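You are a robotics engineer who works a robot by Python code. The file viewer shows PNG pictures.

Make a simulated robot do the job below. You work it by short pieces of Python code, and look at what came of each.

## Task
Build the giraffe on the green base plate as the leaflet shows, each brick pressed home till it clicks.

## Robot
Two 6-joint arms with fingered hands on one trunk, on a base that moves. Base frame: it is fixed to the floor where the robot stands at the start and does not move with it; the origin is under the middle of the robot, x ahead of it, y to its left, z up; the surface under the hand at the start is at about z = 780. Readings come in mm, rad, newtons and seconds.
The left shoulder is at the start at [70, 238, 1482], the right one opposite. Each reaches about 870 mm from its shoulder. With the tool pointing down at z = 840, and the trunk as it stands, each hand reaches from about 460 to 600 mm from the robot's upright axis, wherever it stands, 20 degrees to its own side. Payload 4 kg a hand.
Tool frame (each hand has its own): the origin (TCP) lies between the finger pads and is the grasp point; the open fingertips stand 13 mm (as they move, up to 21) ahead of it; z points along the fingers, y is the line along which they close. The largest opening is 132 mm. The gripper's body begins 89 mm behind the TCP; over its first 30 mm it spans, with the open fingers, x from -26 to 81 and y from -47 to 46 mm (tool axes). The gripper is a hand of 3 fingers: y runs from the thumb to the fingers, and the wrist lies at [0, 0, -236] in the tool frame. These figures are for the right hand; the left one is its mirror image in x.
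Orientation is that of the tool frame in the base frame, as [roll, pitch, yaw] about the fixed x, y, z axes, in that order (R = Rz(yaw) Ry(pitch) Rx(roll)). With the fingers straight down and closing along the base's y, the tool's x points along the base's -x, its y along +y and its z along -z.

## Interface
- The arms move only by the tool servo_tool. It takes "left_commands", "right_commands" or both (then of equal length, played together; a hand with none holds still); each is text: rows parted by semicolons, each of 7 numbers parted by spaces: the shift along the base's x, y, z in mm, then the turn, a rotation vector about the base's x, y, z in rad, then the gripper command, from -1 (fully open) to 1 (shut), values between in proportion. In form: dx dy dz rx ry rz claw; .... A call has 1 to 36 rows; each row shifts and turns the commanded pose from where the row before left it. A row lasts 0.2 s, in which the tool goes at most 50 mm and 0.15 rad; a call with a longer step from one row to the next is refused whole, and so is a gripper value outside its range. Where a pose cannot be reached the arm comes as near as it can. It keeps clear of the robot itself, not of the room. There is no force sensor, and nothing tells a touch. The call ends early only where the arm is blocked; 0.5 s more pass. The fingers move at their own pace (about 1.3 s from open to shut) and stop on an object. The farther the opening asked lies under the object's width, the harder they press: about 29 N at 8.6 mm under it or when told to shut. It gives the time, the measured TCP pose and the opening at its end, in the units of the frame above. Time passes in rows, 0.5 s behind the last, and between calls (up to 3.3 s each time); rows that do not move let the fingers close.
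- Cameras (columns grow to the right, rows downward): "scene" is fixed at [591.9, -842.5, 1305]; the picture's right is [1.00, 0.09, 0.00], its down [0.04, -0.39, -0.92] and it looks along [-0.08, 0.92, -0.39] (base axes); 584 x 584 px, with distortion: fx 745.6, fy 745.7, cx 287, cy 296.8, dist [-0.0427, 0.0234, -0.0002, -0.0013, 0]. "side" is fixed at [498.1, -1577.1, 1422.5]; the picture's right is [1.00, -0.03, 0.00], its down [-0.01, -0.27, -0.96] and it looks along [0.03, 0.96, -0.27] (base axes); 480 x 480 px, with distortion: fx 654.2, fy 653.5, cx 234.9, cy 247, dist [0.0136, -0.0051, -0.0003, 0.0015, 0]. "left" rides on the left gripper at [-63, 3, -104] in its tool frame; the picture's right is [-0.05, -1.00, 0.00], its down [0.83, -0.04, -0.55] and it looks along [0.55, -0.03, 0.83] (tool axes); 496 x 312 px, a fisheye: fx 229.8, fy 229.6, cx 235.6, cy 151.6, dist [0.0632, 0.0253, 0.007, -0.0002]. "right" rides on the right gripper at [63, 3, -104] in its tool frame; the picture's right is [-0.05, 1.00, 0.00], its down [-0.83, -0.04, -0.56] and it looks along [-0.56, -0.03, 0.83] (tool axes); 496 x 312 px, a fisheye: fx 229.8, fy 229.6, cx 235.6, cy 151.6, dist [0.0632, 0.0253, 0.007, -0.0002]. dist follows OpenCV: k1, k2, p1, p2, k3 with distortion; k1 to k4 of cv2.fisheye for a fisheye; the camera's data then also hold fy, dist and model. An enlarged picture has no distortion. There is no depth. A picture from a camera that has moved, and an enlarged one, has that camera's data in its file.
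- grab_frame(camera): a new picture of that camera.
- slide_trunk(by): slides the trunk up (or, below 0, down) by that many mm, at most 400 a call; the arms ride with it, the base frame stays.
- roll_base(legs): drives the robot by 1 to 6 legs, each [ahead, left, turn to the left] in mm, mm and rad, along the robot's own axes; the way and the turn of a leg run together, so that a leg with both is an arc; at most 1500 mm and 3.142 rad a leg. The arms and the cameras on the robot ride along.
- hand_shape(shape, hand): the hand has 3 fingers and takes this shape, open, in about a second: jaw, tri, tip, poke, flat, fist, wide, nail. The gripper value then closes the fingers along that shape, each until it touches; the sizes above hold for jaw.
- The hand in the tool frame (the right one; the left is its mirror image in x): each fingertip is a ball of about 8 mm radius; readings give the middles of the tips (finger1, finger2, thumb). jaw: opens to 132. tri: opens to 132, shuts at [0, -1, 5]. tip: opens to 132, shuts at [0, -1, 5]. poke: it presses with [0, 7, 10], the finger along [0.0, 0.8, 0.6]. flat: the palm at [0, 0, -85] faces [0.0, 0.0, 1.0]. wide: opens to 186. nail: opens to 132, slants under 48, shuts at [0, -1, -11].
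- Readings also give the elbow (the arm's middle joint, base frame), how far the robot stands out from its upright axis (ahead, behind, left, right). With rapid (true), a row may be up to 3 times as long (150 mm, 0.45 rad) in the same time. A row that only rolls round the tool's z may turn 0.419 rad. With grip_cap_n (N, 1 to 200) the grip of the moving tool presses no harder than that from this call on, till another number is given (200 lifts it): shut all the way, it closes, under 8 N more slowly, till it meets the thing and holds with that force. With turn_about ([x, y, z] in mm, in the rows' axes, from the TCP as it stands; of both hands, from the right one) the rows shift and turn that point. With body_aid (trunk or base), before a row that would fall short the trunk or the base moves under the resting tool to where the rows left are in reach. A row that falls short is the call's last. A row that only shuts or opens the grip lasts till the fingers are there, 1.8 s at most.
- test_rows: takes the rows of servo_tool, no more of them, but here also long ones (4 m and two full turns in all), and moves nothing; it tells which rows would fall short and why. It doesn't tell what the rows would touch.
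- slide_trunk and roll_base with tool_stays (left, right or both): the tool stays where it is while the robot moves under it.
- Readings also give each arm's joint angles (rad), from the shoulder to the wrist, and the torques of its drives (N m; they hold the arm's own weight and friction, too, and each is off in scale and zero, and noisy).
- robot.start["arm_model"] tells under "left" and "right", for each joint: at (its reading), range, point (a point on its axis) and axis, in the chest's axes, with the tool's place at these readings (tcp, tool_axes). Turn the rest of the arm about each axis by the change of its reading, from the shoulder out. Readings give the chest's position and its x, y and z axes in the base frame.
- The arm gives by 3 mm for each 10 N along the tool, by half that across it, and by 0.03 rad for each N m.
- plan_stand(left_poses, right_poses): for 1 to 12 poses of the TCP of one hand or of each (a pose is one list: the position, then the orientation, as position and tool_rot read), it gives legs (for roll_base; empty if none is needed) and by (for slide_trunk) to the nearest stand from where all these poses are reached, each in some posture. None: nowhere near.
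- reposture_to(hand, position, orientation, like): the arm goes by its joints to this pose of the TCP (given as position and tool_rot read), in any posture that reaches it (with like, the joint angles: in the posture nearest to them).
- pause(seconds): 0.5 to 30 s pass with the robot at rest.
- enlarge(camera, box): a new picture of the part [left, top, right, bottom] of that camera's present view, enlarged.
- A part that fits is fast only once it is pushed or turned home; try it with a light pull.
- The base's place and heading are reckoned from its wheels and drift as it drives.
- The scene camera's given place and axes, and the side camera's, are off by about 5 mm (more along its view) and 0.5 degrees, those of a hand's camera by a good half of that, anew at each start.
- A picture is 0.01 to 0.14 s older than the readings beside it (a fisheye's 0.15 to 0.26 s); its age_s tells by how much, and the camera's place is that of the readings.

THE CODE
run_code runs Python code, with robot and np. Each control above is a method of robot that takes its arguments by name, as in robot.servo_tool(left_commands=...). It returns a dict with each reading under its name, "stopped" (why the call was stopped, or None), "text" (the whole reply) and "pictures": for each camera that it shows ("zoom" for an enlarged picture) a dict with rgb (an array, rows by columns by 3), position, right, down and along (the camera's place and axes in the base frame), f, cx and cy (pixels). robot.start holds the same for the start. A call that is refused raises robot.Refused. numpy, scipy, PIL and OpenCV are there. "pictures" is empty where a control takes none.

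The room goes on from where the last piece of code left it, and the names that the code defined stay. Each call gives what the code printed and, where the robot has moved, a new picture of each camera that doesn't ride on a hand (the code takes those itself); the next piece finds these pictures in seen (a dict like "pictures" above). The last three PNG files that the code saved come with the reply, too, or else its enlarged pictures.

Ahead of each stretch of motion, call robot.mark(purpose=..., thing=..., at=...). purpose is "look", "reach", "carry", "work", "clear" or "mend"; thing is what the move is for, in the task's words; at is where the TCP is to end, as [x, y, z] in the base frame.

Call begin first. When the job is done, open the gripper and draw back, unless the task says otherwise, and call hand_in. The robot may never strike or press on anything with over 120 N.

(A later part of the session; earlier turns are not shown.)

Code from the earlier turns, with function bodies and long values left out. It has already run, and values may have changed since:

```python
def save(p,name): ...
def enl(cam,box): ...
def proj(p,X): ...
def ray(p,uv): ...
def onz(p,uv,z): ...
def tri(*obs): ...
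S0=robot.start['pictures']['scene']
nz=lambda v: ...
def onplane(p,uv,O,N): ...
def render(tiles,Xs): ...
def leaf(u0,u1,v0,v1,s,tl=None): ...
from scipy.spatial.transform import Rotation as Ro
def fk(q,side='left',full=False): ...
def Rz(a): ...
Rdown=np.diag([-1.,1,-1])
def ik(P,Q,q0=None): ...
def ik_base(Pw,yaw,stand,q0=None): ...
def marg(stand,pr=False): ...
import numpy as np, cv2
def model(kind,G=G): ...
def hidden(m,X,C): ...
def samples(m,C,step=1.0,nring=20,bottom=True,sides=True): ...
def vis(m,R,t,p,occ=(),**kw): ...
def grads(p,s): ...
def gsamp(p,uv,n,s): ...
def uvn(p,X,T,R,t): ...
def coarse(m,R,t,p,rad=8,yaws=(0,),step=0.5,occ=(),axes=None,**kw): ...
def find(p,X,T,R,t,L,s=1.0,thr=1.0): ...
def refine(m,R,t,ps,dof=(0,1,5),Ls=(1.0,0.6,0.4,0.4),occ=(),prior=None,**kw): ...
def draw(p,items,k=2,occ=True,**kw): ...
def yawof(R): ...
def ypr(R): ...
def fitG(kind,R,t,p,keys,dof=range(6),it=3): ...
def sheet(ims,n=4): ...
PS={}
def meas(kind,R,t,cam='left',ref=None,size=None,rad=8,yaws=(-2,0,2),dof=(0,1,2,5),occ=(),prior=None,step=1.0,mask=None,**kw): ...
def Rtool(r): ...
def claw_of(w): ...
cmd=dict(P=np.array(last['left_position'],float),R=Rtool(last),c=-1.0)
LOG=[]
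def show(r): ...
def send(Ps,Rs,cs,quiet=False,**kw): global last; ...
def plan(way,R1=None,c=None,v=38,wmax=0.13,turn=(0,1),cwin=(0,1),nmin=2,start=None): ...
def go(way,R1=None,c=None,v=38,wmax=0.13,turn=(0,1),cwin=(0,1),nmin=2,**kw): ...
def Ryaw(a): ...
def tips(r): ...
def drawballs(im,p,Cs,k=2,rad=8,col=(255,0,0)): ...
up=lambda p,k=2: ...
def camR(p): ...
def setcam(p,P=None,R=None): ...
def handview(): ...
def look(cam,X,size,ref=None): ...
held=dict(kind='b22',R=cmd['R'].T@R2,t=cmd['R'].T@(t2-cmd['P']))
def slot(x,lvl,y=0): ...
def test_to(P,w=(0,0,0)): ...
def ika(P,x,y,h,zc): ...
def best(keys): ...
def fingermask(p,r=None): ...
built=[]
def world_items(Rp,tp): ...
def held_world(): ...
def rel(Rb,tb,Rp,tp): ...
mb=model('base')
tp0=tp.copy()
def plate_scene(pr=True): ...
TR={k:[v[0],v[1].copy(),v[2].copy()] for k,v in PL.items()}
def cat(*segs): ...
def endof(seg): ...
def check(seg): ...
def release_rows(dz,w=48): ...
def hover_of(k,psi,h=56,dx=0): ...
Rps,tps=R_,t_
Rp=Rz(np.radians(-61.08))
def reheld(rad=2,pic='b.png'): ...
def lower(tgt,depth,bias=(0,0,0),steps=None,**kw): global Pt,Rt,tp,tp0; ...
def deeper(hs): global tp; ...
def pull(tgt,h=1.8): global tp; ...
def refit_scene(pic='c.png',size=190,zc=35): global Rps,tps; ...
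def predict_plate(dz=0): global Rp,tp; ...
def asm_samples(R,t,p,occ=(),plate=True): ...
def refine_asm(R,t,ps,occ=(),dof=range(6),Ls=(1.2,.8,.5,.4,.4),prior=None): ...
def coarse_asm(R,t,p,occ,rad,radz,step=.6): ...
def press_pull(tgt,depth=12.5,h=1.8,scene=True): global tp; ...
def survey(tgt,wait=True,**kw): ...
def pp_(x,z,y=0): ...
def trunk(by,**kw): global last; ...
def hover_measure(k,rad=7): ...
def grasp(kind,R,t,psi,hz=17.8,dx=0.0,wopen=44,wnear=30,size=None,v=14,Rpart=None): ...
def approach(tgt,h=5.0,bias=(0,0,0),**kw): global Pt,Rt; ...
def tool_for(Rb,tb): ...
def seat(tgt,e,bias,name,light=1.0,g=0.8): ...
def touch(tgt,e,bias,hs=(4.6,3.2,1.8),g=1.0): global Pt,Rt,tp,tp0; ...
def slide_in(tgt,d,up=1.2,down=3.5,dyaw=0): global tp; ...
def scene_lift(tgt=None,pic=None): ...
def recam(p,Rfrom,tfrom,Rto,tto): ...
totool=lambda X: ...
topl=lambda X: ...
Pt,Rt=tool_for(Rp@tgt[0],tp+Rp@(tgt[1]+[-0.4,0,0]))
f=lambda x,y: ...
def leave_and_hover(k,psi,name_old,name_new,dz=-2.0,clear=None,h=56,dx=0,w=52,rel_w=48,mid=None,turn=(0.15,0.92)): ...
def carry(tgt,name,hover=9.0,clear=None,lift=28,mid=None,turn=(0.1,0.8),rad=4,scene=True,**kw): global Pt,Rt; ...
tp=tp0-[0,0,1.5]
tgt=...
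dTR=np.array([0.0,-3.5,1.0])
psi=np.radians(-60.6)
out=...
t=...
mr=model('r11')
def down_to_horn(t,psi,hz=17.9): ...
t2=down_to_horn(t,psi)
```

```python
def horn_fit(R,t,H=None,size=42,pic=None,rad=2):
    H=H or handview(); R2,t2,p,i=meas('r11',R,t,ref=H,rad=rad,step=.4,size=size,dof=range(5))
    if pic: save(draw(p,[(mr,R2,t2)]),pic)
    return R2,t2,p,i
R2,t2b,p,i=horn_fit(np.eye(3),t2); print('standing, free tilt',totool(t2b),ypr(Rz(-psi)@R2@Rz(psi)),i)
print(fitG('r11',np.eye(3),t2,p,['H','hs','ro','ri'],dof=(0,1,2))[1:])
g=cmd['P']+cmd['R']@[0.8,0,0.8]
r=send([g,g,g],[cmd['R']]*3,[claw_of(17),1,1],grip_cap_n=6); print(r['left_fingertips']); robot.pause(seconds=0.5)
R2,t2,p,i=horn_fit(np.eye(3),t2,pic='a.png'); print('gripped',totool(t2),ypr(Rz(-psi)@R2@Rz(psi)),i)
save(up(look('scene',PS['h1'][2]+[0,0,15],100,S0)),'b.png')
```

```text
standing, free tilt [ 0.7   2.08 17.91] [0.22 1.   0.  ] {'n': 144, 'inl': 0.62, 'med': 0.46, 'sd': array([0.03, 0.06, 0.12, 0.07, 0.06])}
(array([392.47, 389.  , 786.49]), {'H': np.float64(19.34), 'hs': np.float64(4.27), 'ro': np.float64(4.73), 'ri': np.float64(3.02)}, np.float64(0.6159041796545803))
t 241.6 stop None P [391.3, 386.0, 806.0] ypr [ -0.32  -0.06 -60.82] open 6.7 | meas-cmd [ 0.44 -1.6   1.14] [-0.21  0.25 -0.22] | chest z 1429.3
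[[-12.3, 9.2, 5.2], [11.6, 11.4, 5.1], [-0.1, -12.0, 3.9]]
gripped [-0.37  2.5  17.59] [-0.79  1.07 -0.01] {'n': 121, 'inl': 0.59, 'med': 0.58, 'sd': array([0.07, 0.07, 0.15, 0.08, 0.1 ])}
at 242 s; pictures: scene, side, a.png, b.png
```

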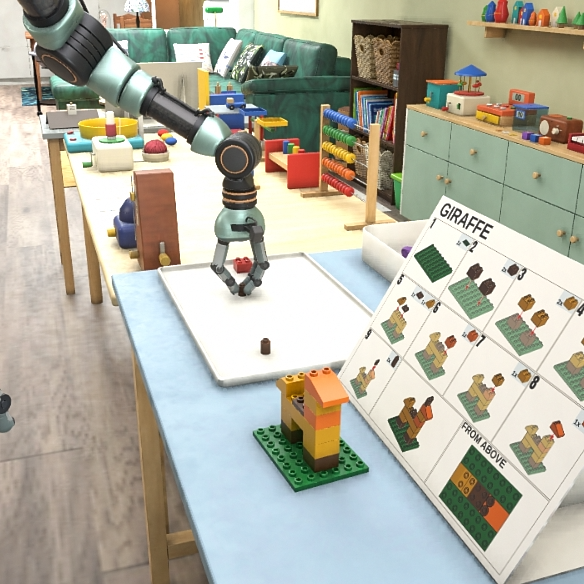

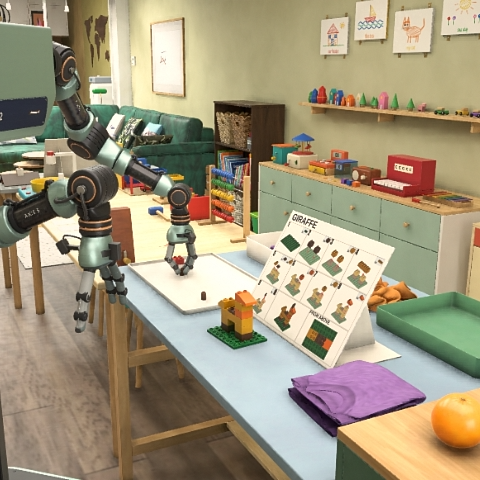

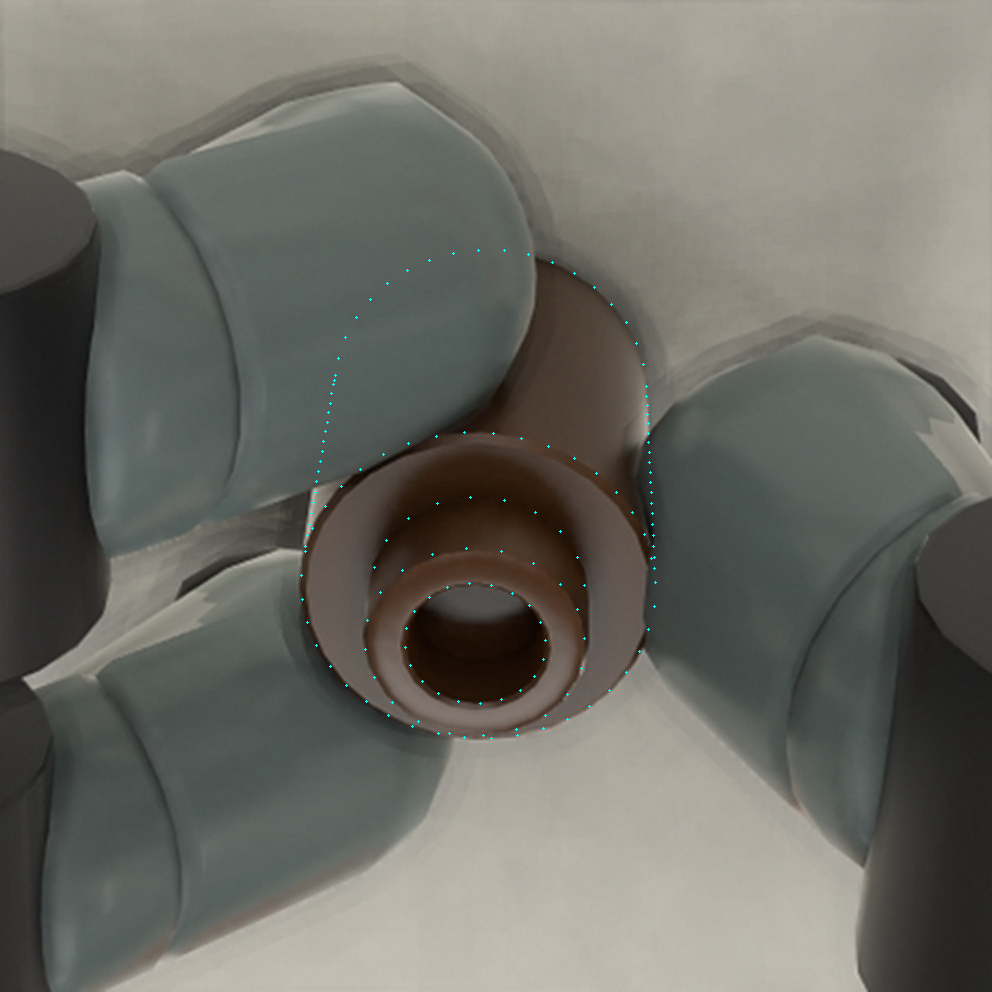

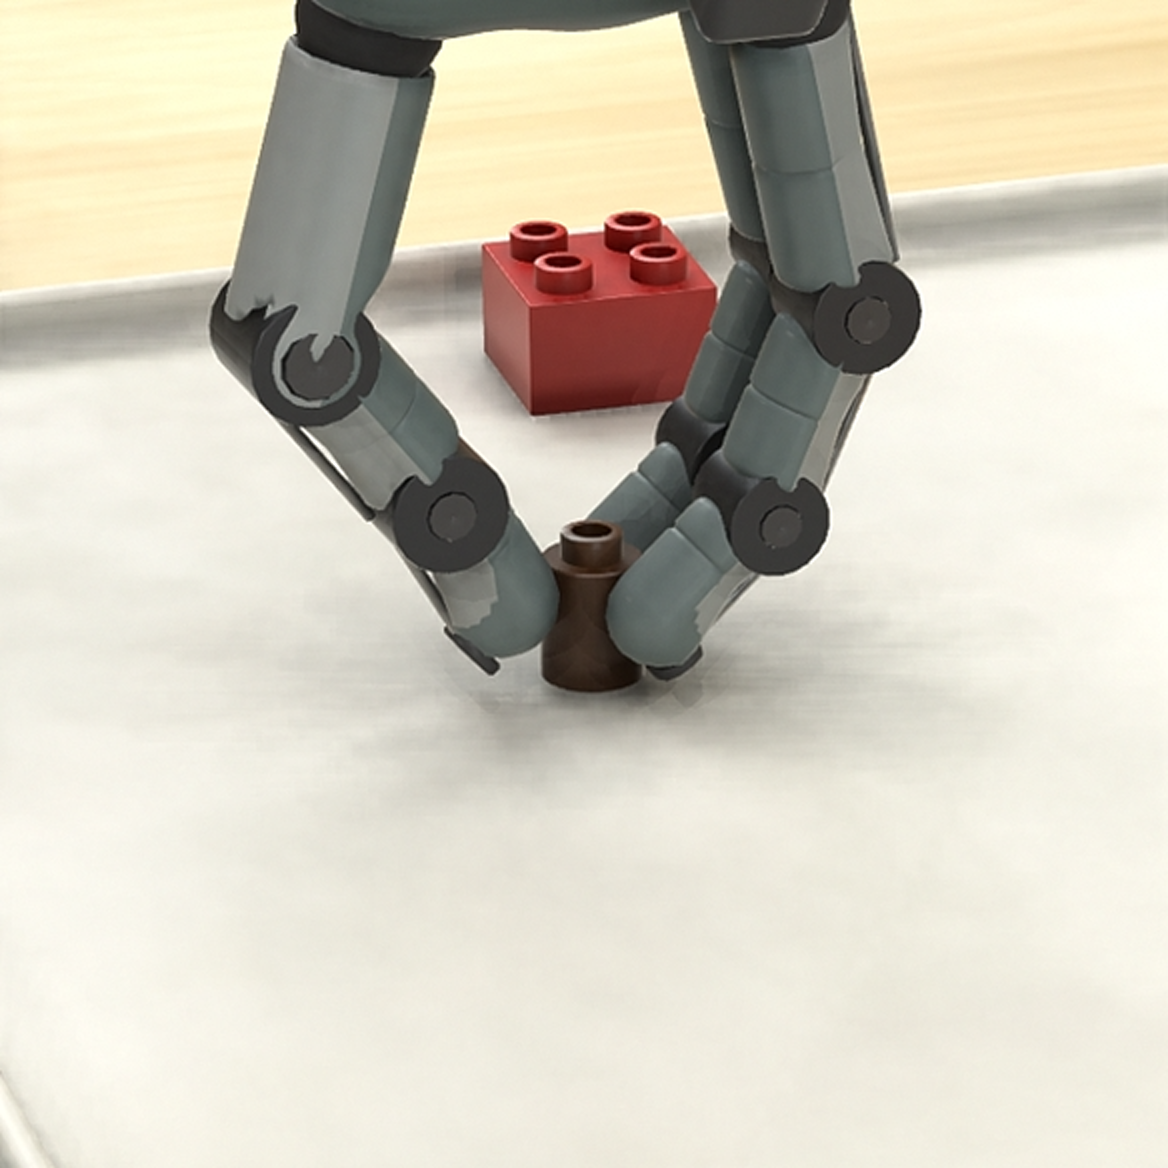

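```python
HT=np.array([[-12,10.5,5],[12,10.8,5],[0,-12.6,4.]])
def tipmask(p,rad=8.9):
    m=np.zeros(p['rgb'].shape[:2],np.uint8); an=np.arange(24)*np.pi/12
    for j,c in enumerate(HT):
        if j==1: continue
        pts=[]
        for s_ in (0,22):
            C=cmd['P']+cmd['R']@(c+s_*np.array([0,0.68*np.sign(c[1]),-0.73])); d=nz(C-p['position']); a=nz(np.cross(d,[.3,.2,1])); b=np.cross(d,a)
            pts+=list(proj(p,C+(rad if j==0 else rad-0.6)*(np.cos(an)[:,None]*a+np.sin(an)[:,None]*b)))
        cv2.fillConvexPoly(m,cv2.convexHull(np.round(pts).astype(np.int32)),1)
    return m>0
def horn_held(H=None,pic=None):
    H=H or handview(); R0,t0=held_world(); p=look('left',t0+[0,0,12],44,H)
    X,T,K=vis(mr,R0,t0,p,nring=40); msk=tipmask(p)
    # the top of the horn stands in front of the tips
    top=np.array([(7.75*np.cos(a),7.75*np.sin(a),19.2) for a in np.arange(24)*np.pi/12])@R0.T+t0
    keep=np.zeros(msk.shape,np.uint8); cv2.fillConvexPoly(keep,cv2.convexHull(np.round(proj(p,top)).astype(np.int32)),1); keep=cv2.dilate(keep,np.ones((15,15),np.uint8))
    p['mask']=msk&(keep==0)
    R1,t1,s=coarse(mr,R0,t0,p,rad=1.5,step=.3)
    R1,t1,i=refine(mr,R1,t1,p,dof=range(5),Ls=(.8,.6,.4,.3,.3),nring=48,step=.4)
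    ax=cmd['R'].T@R1[:,2]; z0=np.array([0,0,-1.]); w=np.cross(z0,ax); Rtilt=Ro.from_rotvec(w/max(np.linalg.norm(w),1e-9)*np.arcsin(np.linalg.norm(w))).as_matrix()
    held.update(kind='r11',R=Rtilt@Rdown.T@Rz(held.get('spin',0)),t=totool(t1))
    if pic: save(draw(p,[(mr,R1,t1)],nring=48),pic)
    return p,i
held.update(kind='r11',R=Rdown.T.copy(),t=totool(t2),spin=0)
p,i=horn_held(pic='b.png'); print(held['t'],ypr(Rdown@held['R']),i)
def hsurvey(tgt,rad=3,scene=True,wait=True,pic=True):
    global Rp,tp,Rps,tps
    if wait: robot.pause(seconds=0.5)
    H=handview(); pb,ib=horn_held(H); Rb,tb=held_world(); occ=[(mr,Rb,tb)]
    pp=look('left',tp+Rp@[15,0,60],175,H); pp['mask']=tipmask(pp); ph=look('left',tp+Rp@[34,0,116],70,H); ph['mask']=tipmask(ph)
    tp=coarse_asm(Rp,tp,pp,occ,rad,3); Rp,tp,ip=refine_asm(Rp,tp,[pp],occ); Rp,tp,ip=refine_asm(Rp,tp,[pp,ph],occ,Ls=(.6,.5,.4))
    R,t=rel(Rb,tb,Rp,tp); print('hand: err',t-tgt[1],'axis tilt',np.degrees(R[:2,2]),'| plate',tp,ypr(Rp),ip['inl'],'| in tool',held['t'],ib['inl'])
    ims=[draw(ph,[(mb,Rp,tp),(mr,Rb,tb)]+world_items(Rp,tp),k=1.5)]
    if scene:
        ps=look('scene',tps+Rps@[15,0,65],200,S0); Rps,tps,i=refine_asm(Rps,tps,[ps],[(mr,Rps@R,tps+Rps@t)],dof=(0,1,5),Ls=(1.5,1,.6,.4))
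        ps=look('scene',tps+Rps@(tgt[1]+[0,0,6]),100,S0)
        m_,Rh_,th_=world_items(Rps,tps)[9]; Rh2,th2,i=refine(m_,Rh_,th_,ps,dof=(0,2),occ=[(mr,Rps@R,tps+Rps@t)]); tps_=tps+th2-th_
        Rs1,ts1,i2=refine(mr,Rps@R,tps_+Rps@t,ps,dof=(0,2,4),Ls=(1,.6,.4),occ=world_items(Rps,tps_),nring=32); R2,t2=rel(Rs1,ts1,Rps,tps_)
        print('scene: err',t2-tgt[1],'axis tilt',np.degrees(R2[:2,2]),i2['inl'],'| plate',tps,ypr(Rps))
        im=draw(ps,[(mr,Rs1,ts1)]+world_items(Rps,tps_)[9:],k=3,nring=12,step=2); c=im.shape[0]//2; ims.append(cv2.resize(im[c-500:c+500,c-500:c+500],(744,744),interpolation=cv2.INTER_AREA))
    if pic: save(np.hstack(ims),'a.png')
    return t-tgt[1],R
survey_brick=survey
def survey(tgt,**kw):
    if held['kind']=='r11': return hsurvey(tgt,**{k:v for k,v in kw.items() if k in('rad','scene','wait','pic')})
    return survey_brick(tgt,**kw)
RB=Ro.from_euler('xyz',[0,0.8,0],degrees=True).as_matrix()
r=send([cmd['P']],[cmd['R']],[1],grip_cap_n=12); p,i=horn_held(); print(held['t'],ypr(Rdown@held['R']),i,r['left_fingertips'])
predict_plate(-1.4); tgt=(np.eye(3),slot(24,6,-8)); BIAS=np.zeros(3)
e=carry(tgt,'first round horn',mid=[(420,310,866),(480,140,922),(520,30,944)],clear=948,turn=(0.1,0.8))
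```

```text
[-0.53  2.51 17.36] [-0.75  1.07 -0.01] {'n': 212, 'inl': 0.55, 'med': 0.61, 'sd': array([0.08, 0.1 , 0.15, 0.11, 0.11])}
t 242.6 stop None P [391.3, 386.2, 806.1] ypr [ -0.32  -0.06 -60.82] open 5.5 | meas-cmd [ 0.44 -1.4   1.24] [-0.21  0.25 -0.22] | chest z 1429.2
[-0.74  2.91 17.27] [-1.21  0.43 -0.  ] {'n': 210, 'inl': 0.57, 'med': 0.56, 'sd': array([0.06, 0.07, 0.13, 0.11, 0.1 ])} [[-12.1, 8.2, 5.3], [11.6, 11.4, 5.1], [-0.2, -10.9, 4.4]]
[49, 40, 36, 38, 43, 49, 58, 70, 85, 79, 65, 60, 61, 62, 43, 27, 16, 11, 11]
t 247.4 stop None P [551.6, -112.4, 928.8] ypr [  1.29   0.34 -60.19] open 5.5 | meas-cmd [-0.29 -0.56 -0.56] [ 0.02 -0.08  0.23] | chest z 1429.8
[13.97, -3.14, -0.49, 6.71, 0.1, 0.03, -0.07] [[-12.0, 8.0, 5.4], [11.8, 11.2, 4.6], [-0.2, -10.9, 4.4]]
hand: err [-1.03 -1.16  9.3 ] axis tilt [1.08 1.21] | plate [550.46 -85.87 781.13] [ -0.34   0.23 -60.44] 0.82 | in tool [-0.32  2.81 17.58] 0.49
scene: err [-0.84 -0.83  9.73] axis tilt [0.65 0.45] 0.81 | plate [549.65 -80.25 774.7 ] [ -0.51  -0.12 -60.43]
at 248 s; pictures: scene, side, b.png, a.png
```

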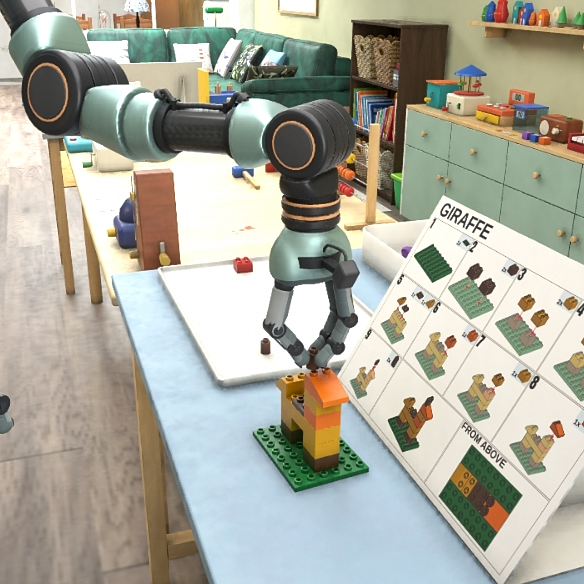

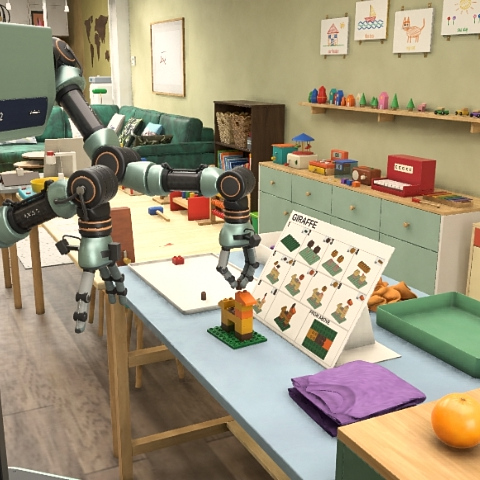

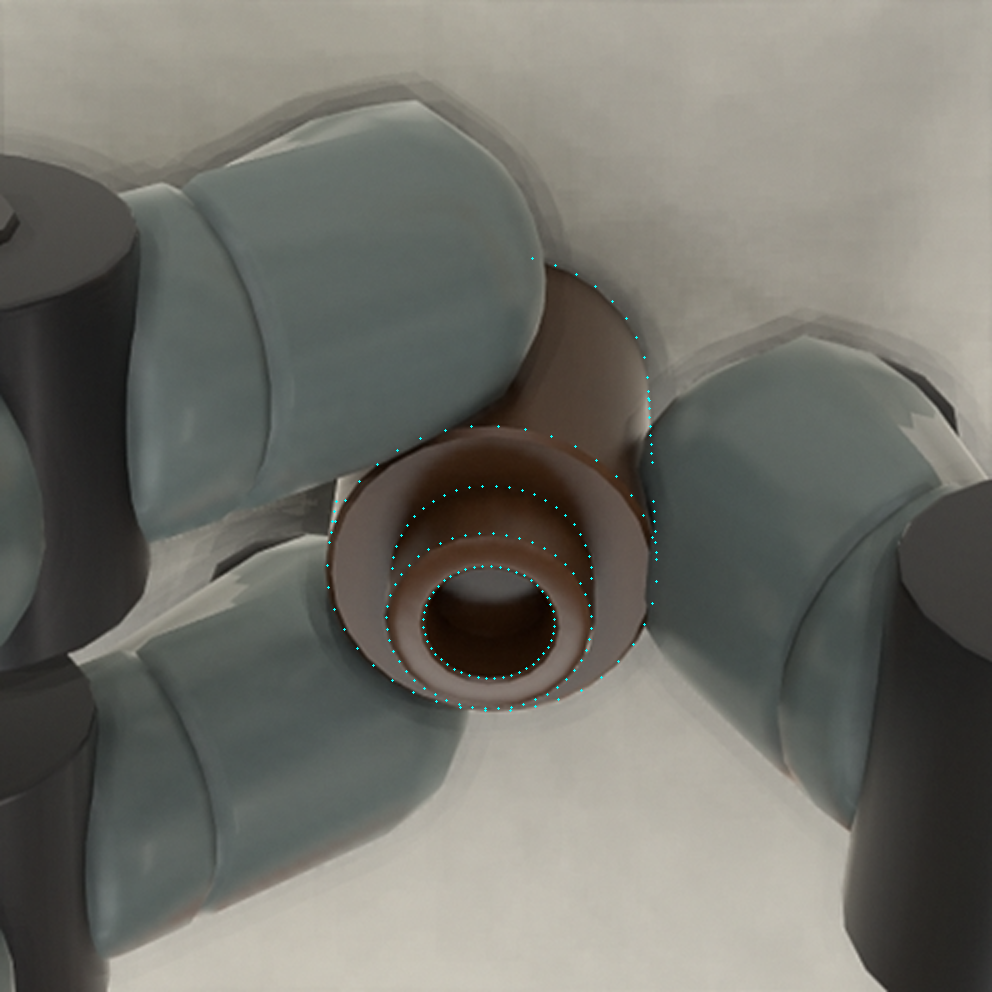

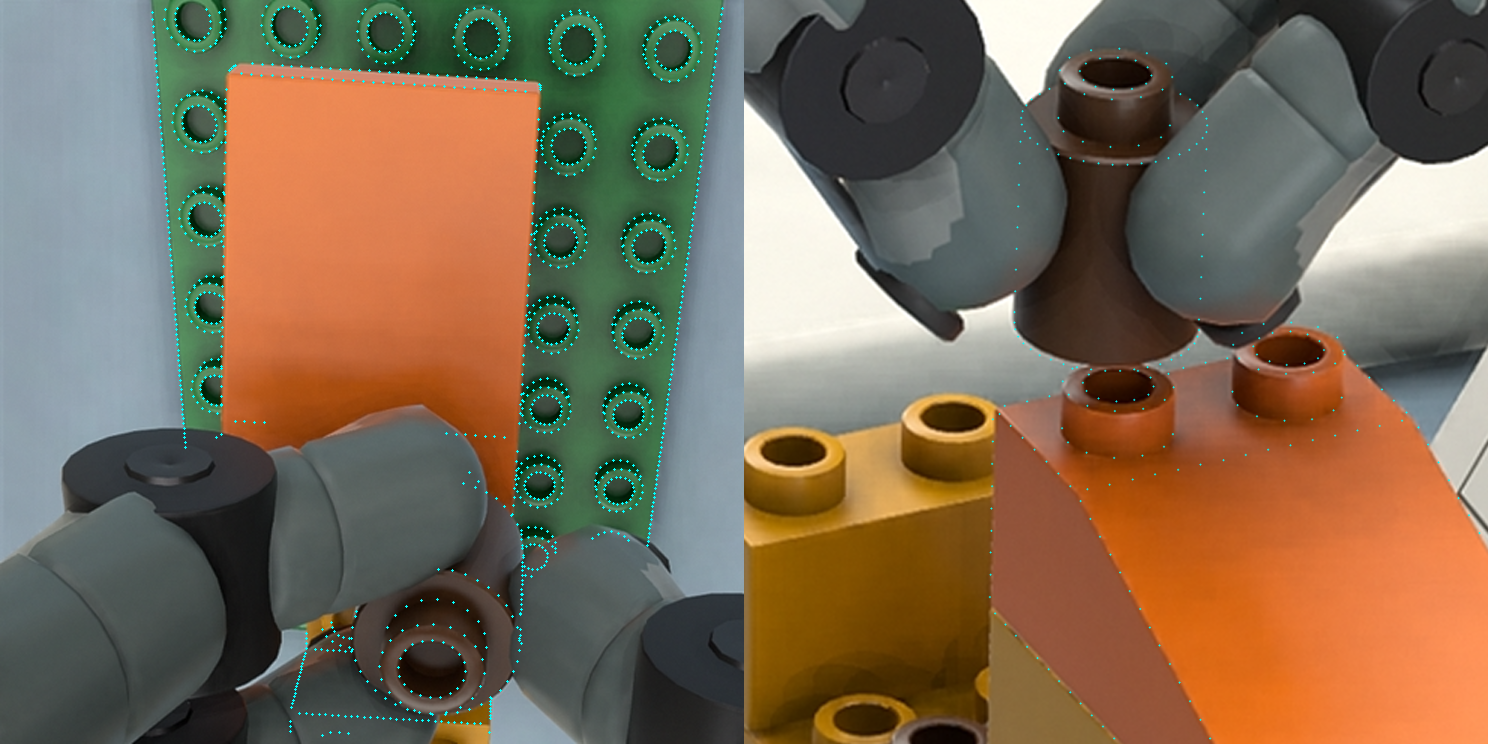

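```python
robot.mark(purpose='work',thing='press first round horn home',at=list(Pt))
B_=np.array([-0.25,-0.2,-0.45])
e=approach(tgt,5.2,B_+[-0.1,-0.15,0])
```

```text
t 248.7 stop None P [551.5, -113.3, 925.1] ypr [  2.04   0.11 -60.19] open 5.5 | meas-cmd [-1.   -1.17  0.37] [-0.17  0.35  0.26] | chest z 1429.8
hand: err [-1.25 -0.16  4.7 ] axis tilt [1.6  0.35] | plate [551.14 -86.13 781.47] [ -0.     0.32 -60.48] 0.83 | in tool [-0.18  2.74 17.36] 0.52
scene: err [-0.98  0.31  4.9 ] axis tilt [ 1.04 -0.63] 0.69 | plate [549.64 -80.25 774.7 ] [ -0.51  -0.12 -60.44]
at 249 s; pictures: scene, side, a.png
```

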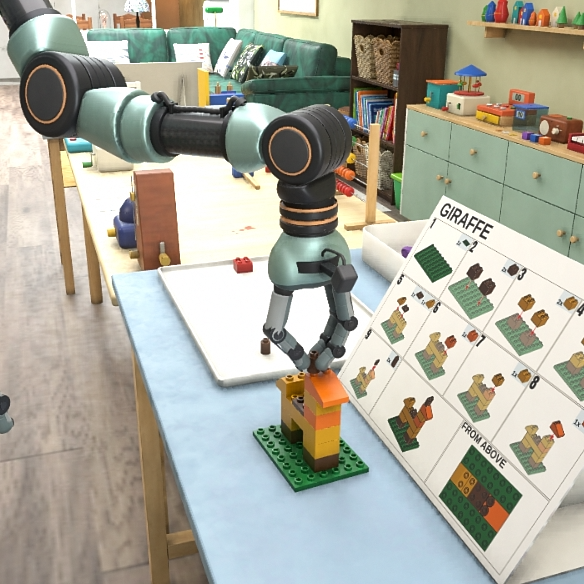

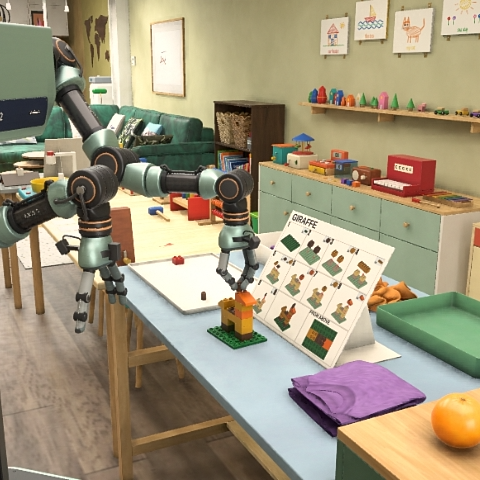

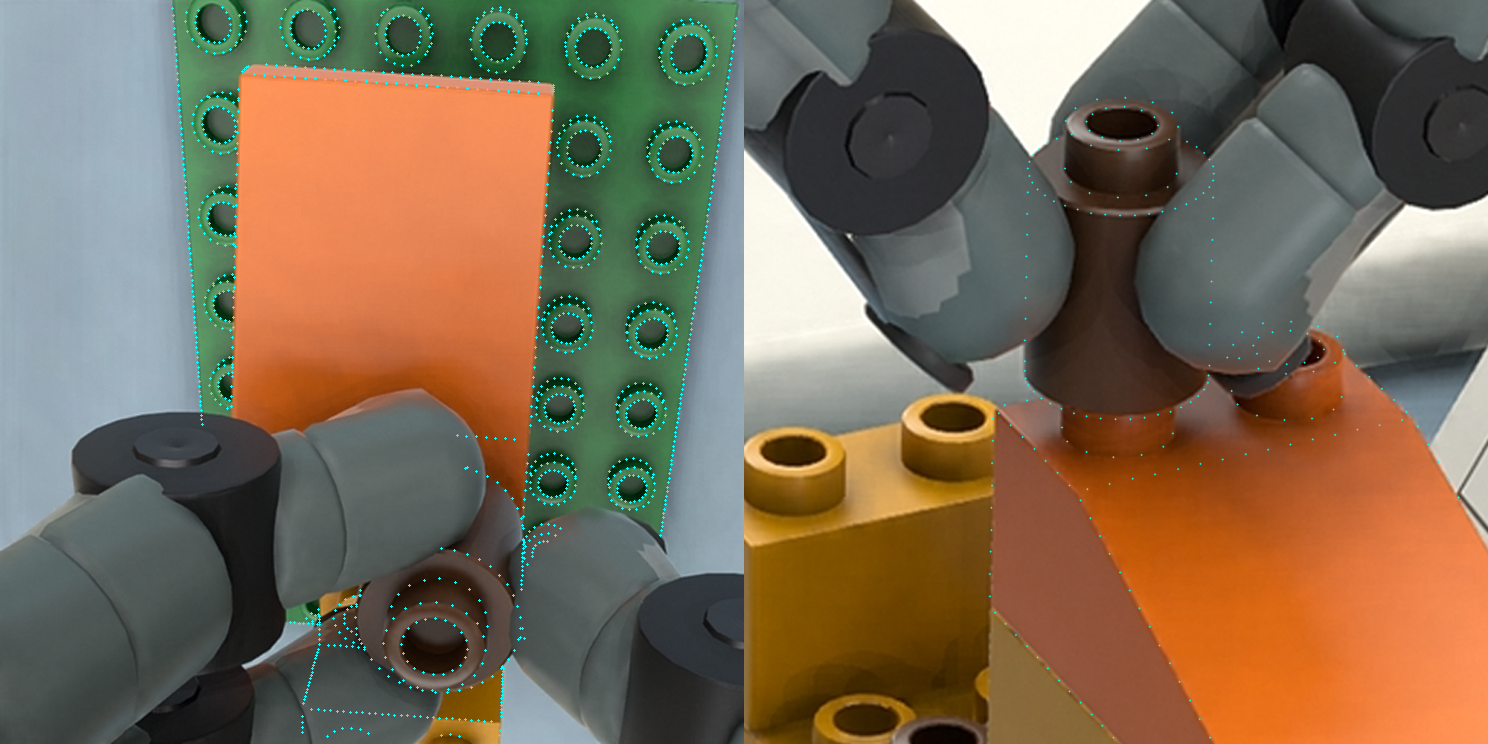

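```python
e=touch(tgt,e,(-0.5,-0.25,-0.3),hs=(4.8,4.1,2.9,1.8))
```

```text
t 250.2 stop None P [552.8, -112.6, 922.1] ypr [  2.21  -0.06 -60.14] open 5.9 | meas-cmd [0.01 0.22 0.58] [-0.23  0.12  0.32] | chest z 1429.1
[13.36, -2.53, -0.47, 6.25, -0.03, 0.2, -0.01]
hand: err [-0.68 -0.01  1.84] axis tilt [1.82 1.14] | plate [550.57 -86.16 780.57] [ -0.02   0.33 -60.3 ] 0.82 | in tool [ 0.21  2.56 17.92] 0.5
scene: err [-0.66  0.04  1.67] axis tilt [2.36 2.08] 0.59 | plate [550.2  -80.53 774.7 ] [ -0.51  -0.12 -60.22]
give [0.57 0.04 0.9 ]
at 251 s; pictures: scene, side, a.png
```

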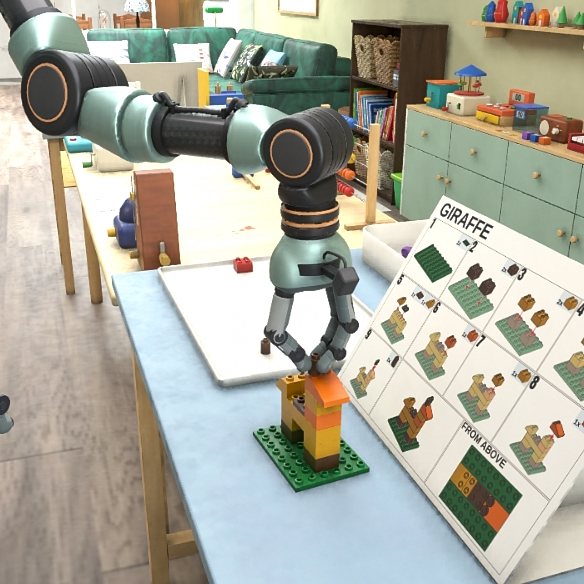

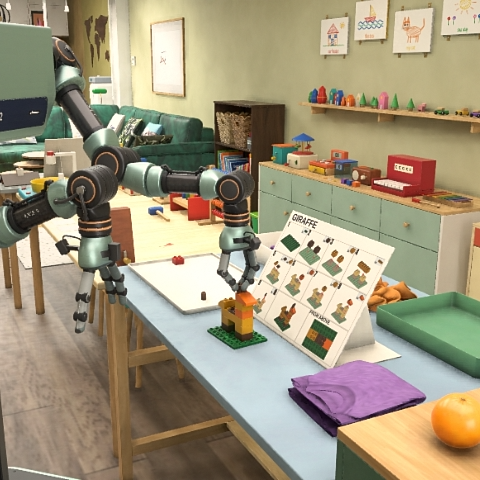

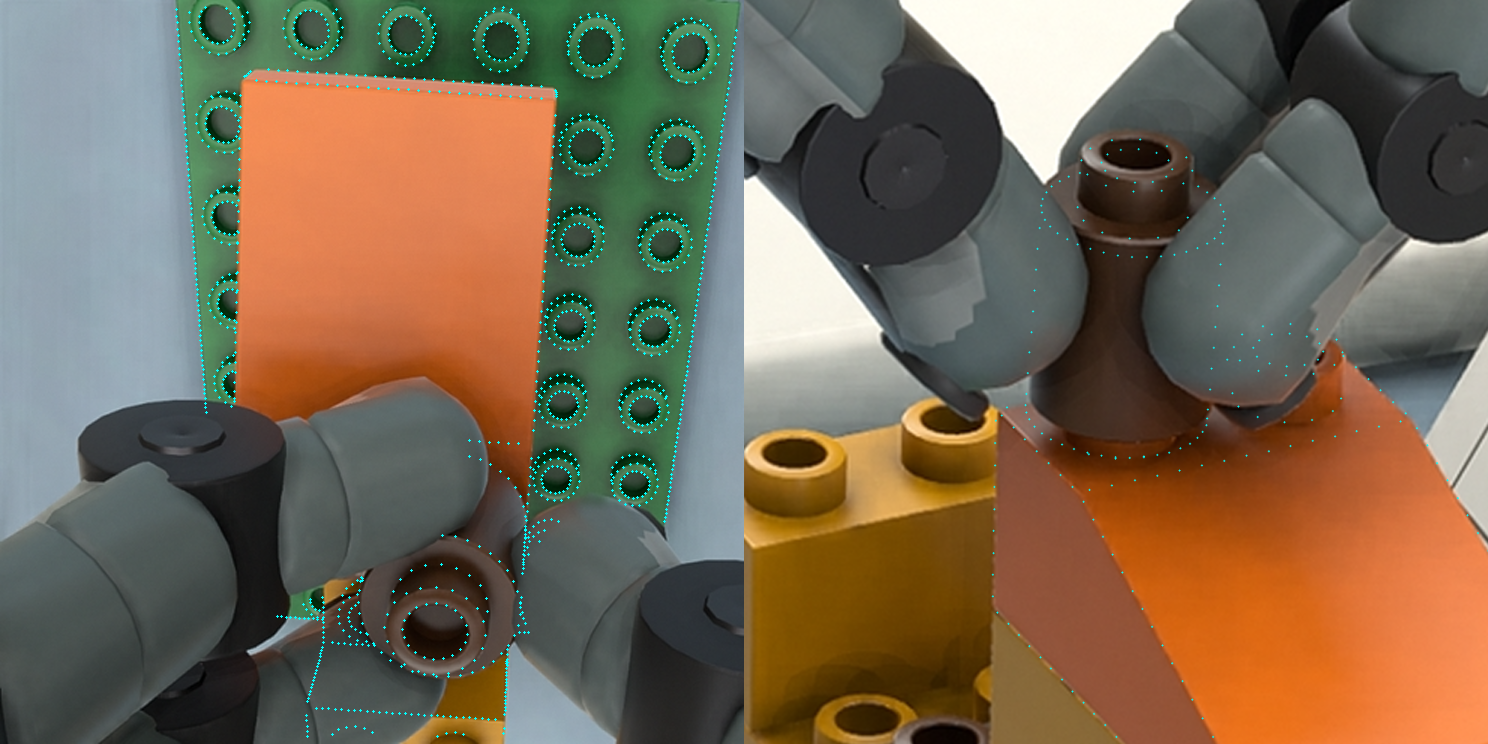

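```python
deeper([1.5,3,4.5,6,7.2]); tp=tp+[0,0,2]; e=survey(tgt); print('give',tp0-tp)
```

```text
t 252.0 stop None P [552.7, -111.5, 918.6] ypr [  2.27  -0.06 -60.19] open 5.4 | meas-cmd [-0.09  1.32  4.28] [-0.21  0.07  0.26] | chest z 1430.0
[10.94, -3.8, -0.49, 4.43, 0.2, 0.47, -0.02] [[-12.0, 8.0, 5.4], [11.8, 11.2, 4.6], [0.0, -10.9, 2.4]]
hand: err [-0.67 -0.21 -1.01] axis tilt [1.18 0.76] | plate [550.49 -86.21 777.17] [ -0.19   0.37 -60.28] 0.83 | in tool [ 0.13  2.66 16.98] 0.51
scene: err [-0.52  0.04 -0.45] axis tilt [1.03 0.49] 0.82 | plate [550.31 -80.57 774.7 ] [ -0.51  -0.12 -60.22]
give [0.66 0.08 4.31]
at 253 s; pictures: scene, side, a.png
```

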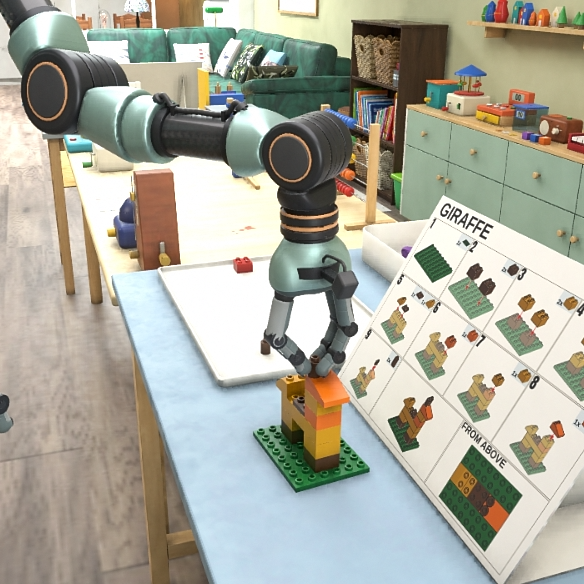

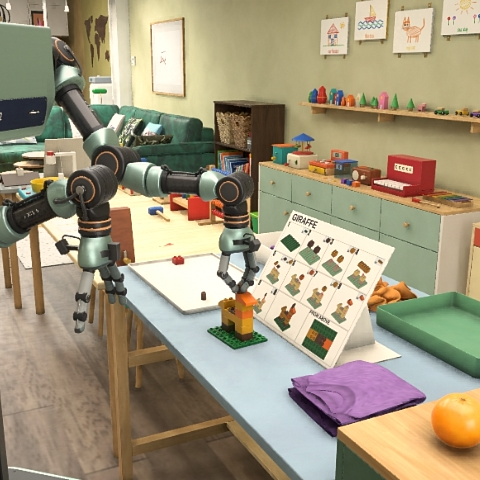

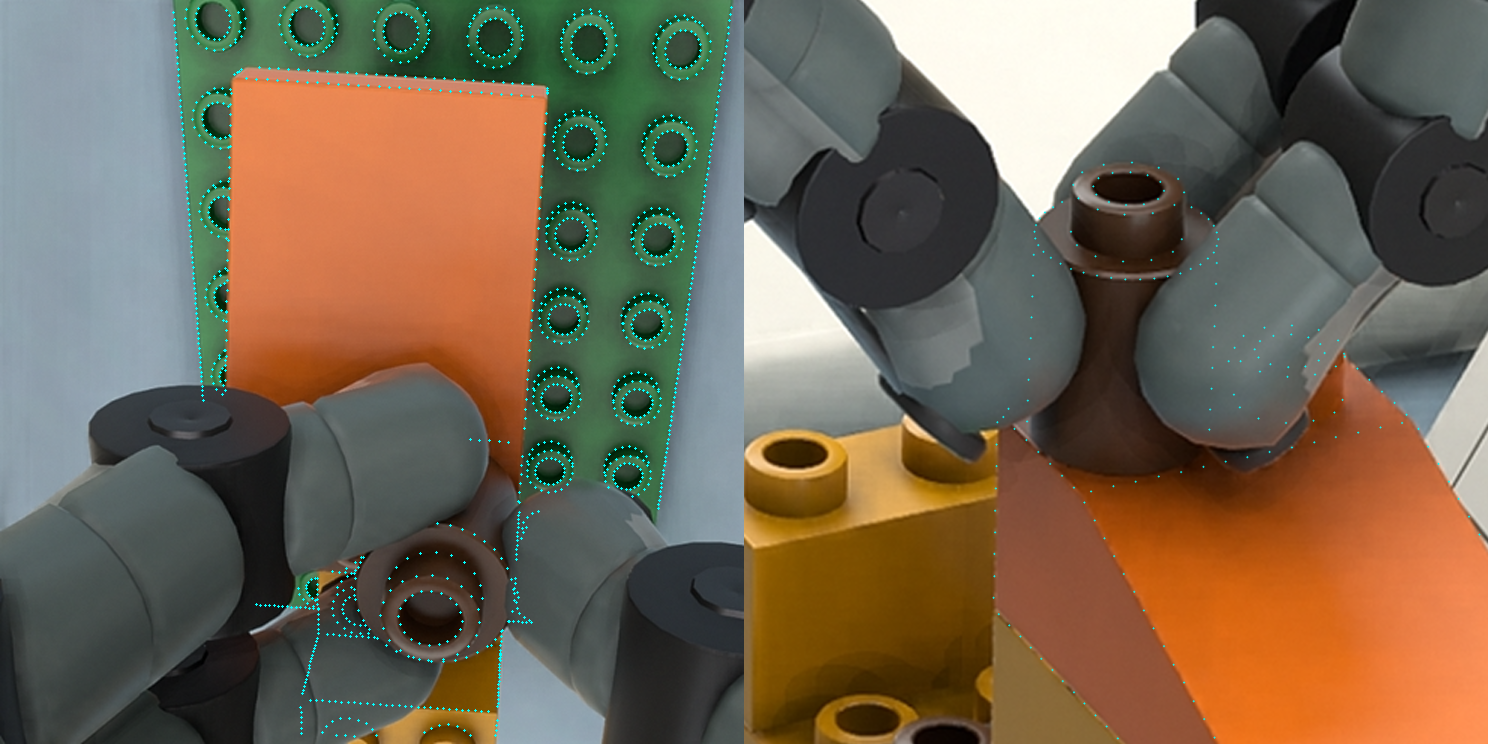

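```python
BH=e[0].copy(); print(BH)
e=press_pull(tgt,depth=7.5,h=1.8,scene=False); scene_lift(tgt); save(up(look('scene',tps+Rps@[15,0,70],190,S0),1.5),'b.png')
```

```text
[-0.67 -0.21 -1.01]
t 254.0 stop None P [552.2, -113.3, 920.5] ypr [  2.1    0.11 -60.19] open 4.9 | meas-cmd [-0.59 -0.48 -1.02] [-0.14  0.3   0.26] | chest z 1428.0
[13.63, -3.58, -0.48, 7.37, -0.02, 0.01, -0.06]
hand: err [-1.42 -0.17 -0.05] axis tilt [0.91 0.4 ] | plate [550.59 -87.54 783.34] [ -0.46   0.43 -60.06] 0.79 | in tool [-0.49  2.8  17.04] 0.58
plate lifted by 1.8662415831176986
scene: plate moved [-1.1   0.   -0.33] ypr [-0.86 -0.56  0.28] {'inl': 0.63} | left end up -0.95 right end up 0.30
at 255 s; pictures: scene, side, a.png, b.png
```

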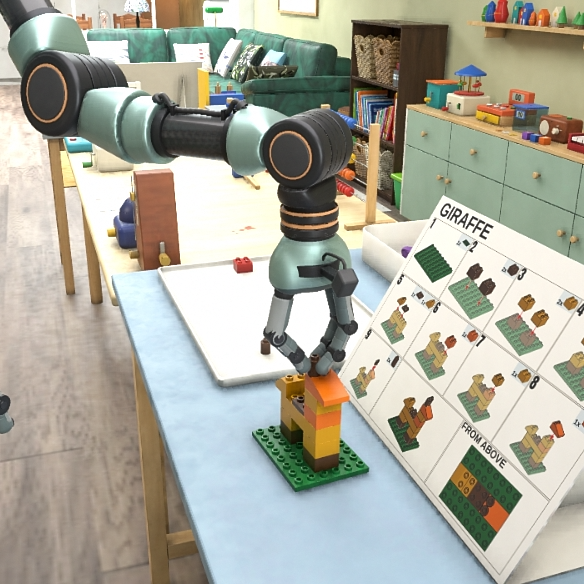

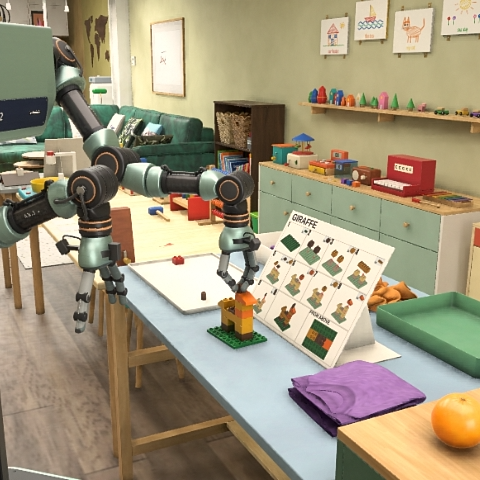

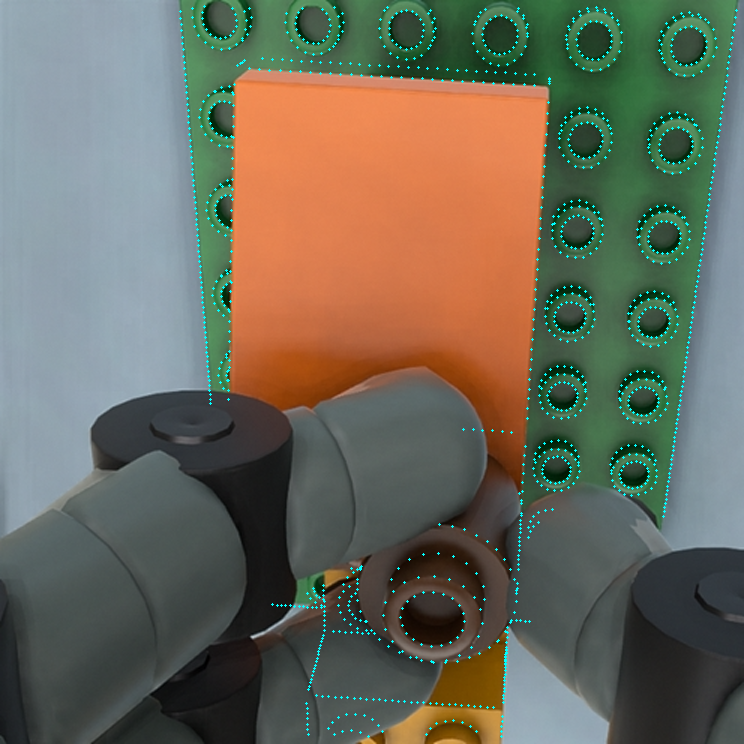

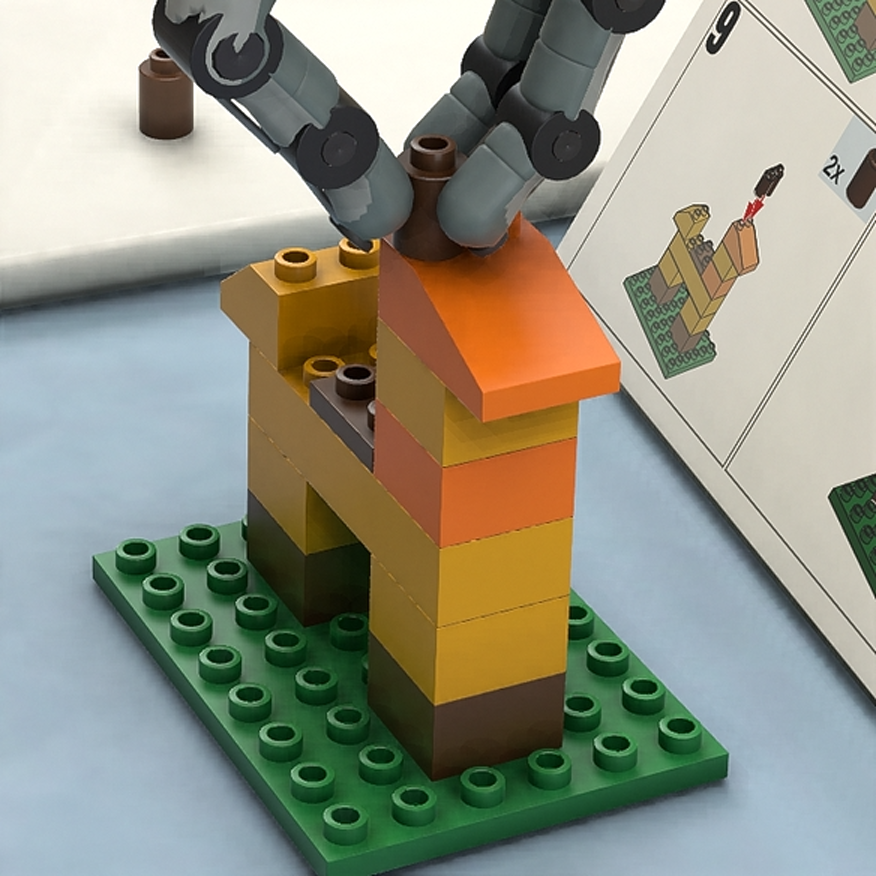

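```python
def horn_on_head(ys=(-8,),pic='a.png'):
    ps=look('scene',tps+Rps@[28,0,120],100,S0); m_,Rh_,th_=world_items(Rps,tps)[9]
    occ=[(mr,Rps,tps+Rps@slot(24,6,y)) for y in ys]
    Rh2,th2,s=coarse(m_,Rh_,th_,ps,rad=4,step=.3,axes=[ps['right'],[0,0,1]],occ=occ); Rh2,th2,i=refine(m_,Rh2,th2,ps,dof=(0,2,3,4,5),occ=occ,Ls=(.8,.5,.4),prior=[0,0,1,1,1])
    print('head moved',th2-th_,ypr(Rh_.T@Rh2),i['inl']); items=[(m_,Rh2,th2)]
    for y in ys:
        t0=th2+Rh2@[-16,y,19.2]; R1,t1,s=coarse(mr,Rh2,t0,ps,rad=3,step=.25,axes=[ps['right'],[0,0,1]],occ=[(m_,Rh2,th2)],bottom=False)
        R1,t1,i=refine(mr,R1,t1,ps,dof=(0,2),Ls=(.6,.4),occ=[(m_,Rh2,th2)],nring=32); print('horn',y,'dx,dz',(t1-t0)[[0,2]],i['inl']); items.append((mr,R1,t1))
    im=draw(ps,items,k=3,nring=12,step=2); c=im.shape[0]//2; save(im[c-500:c+500,c-500:c+500],pic)
horn_on_head()
```

```text
head moved [-0.02 -0.01  1.37] [-0.75 -0.61  0.17] 0.86
horn -8 dx,dz [ 0.05 -0.3 ] 0.82
at 255 s; pictures: a.png
```

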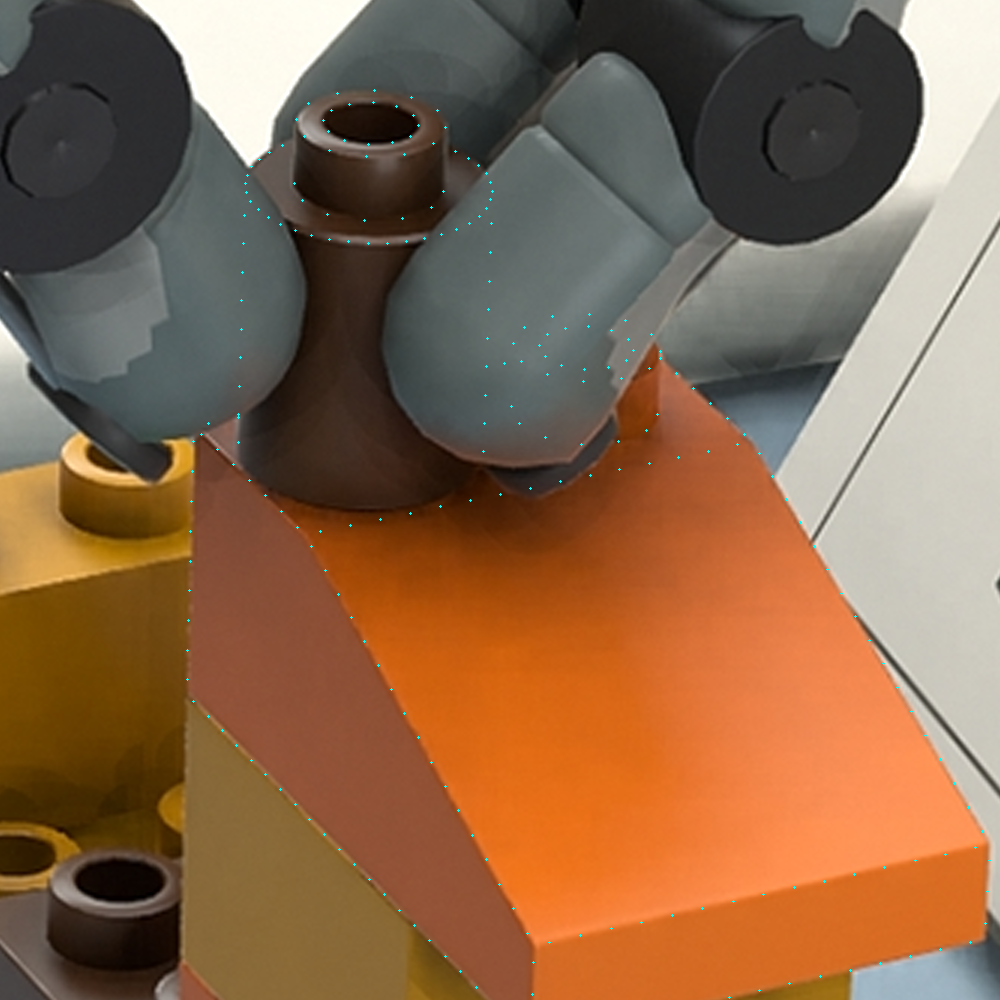

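```python
print(BIAS, RB, dTR if 'dTR' in globals() else None, TR['h1'] if 'h1' in TR else TR.keys())
for c_,r_ in LOG[-14:]: print(c_['P'],ypr(c_['R']),round(float(c_['c']),2), r_.get('left_opening'))
g=robot.grab_frame(camera='scene'); save(up(g['pictures']['scene'],1.6),'a.png')
```

```text
[0. 0. 0.] [[ 1.    0.    0.01]
 [ 0.    1.    0.  ]
 [-0.01  0.    1.  ]] [ 0.  -3.5  1. ] ['r11', array([[1., 0., 0.],
       [0., 1., 0.],
       [0., 0., 1.]]), array([392.2, 392.4, 787. ])]
[ 567.56 -114.47  910.68] [179.6    0.1  118.79] 1.0 29.0
[ 566.11 -114.64  904.49] [178.54   0.54 119.07] 1.0 29.0
[ 566.71 -114.81  900.6 ] [178.54   0.54 119.07] 1.0 29.0
[ 566.71 -114.81  901.9 ] [178.54   0.54 119.07] 1.0 30.3
[ 566.71 -114.81  899.5 ] [178.54   0.54 119.07] 0.27 48.1
[392.2 388.9 842. ] [180.   -0.  119.4] 0.48 35.7
[391.25 386.9  805.66] [180.   -0.  119.4] 0.65 20.8
[390.86 387.6  804.86] [180.   -0.  119.4] 1.0 6.7
[390.86 387.6  804.86] [180.   -0.  119.4] 1.0 5.5
[ 551.89 -111.84  929.36] [178.79  -0.37 119.57] 1.0 5.5
[ 552.5  -112.13  924.73] [177.57  -0.09 119.54] 1.0 5.5
[ 552.79 -112.82  921.52] [177.57  -0.09 119.54] 1.0 5.9
[ 552.79 -112.82  914.32] [177.57  -0.09 119.54] 1.0 5.4
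[ 552.79 -112.82  921.52] [177.57  -0.09 119.54] 1.0 4.9
at 255 s; pictures: a.png
```

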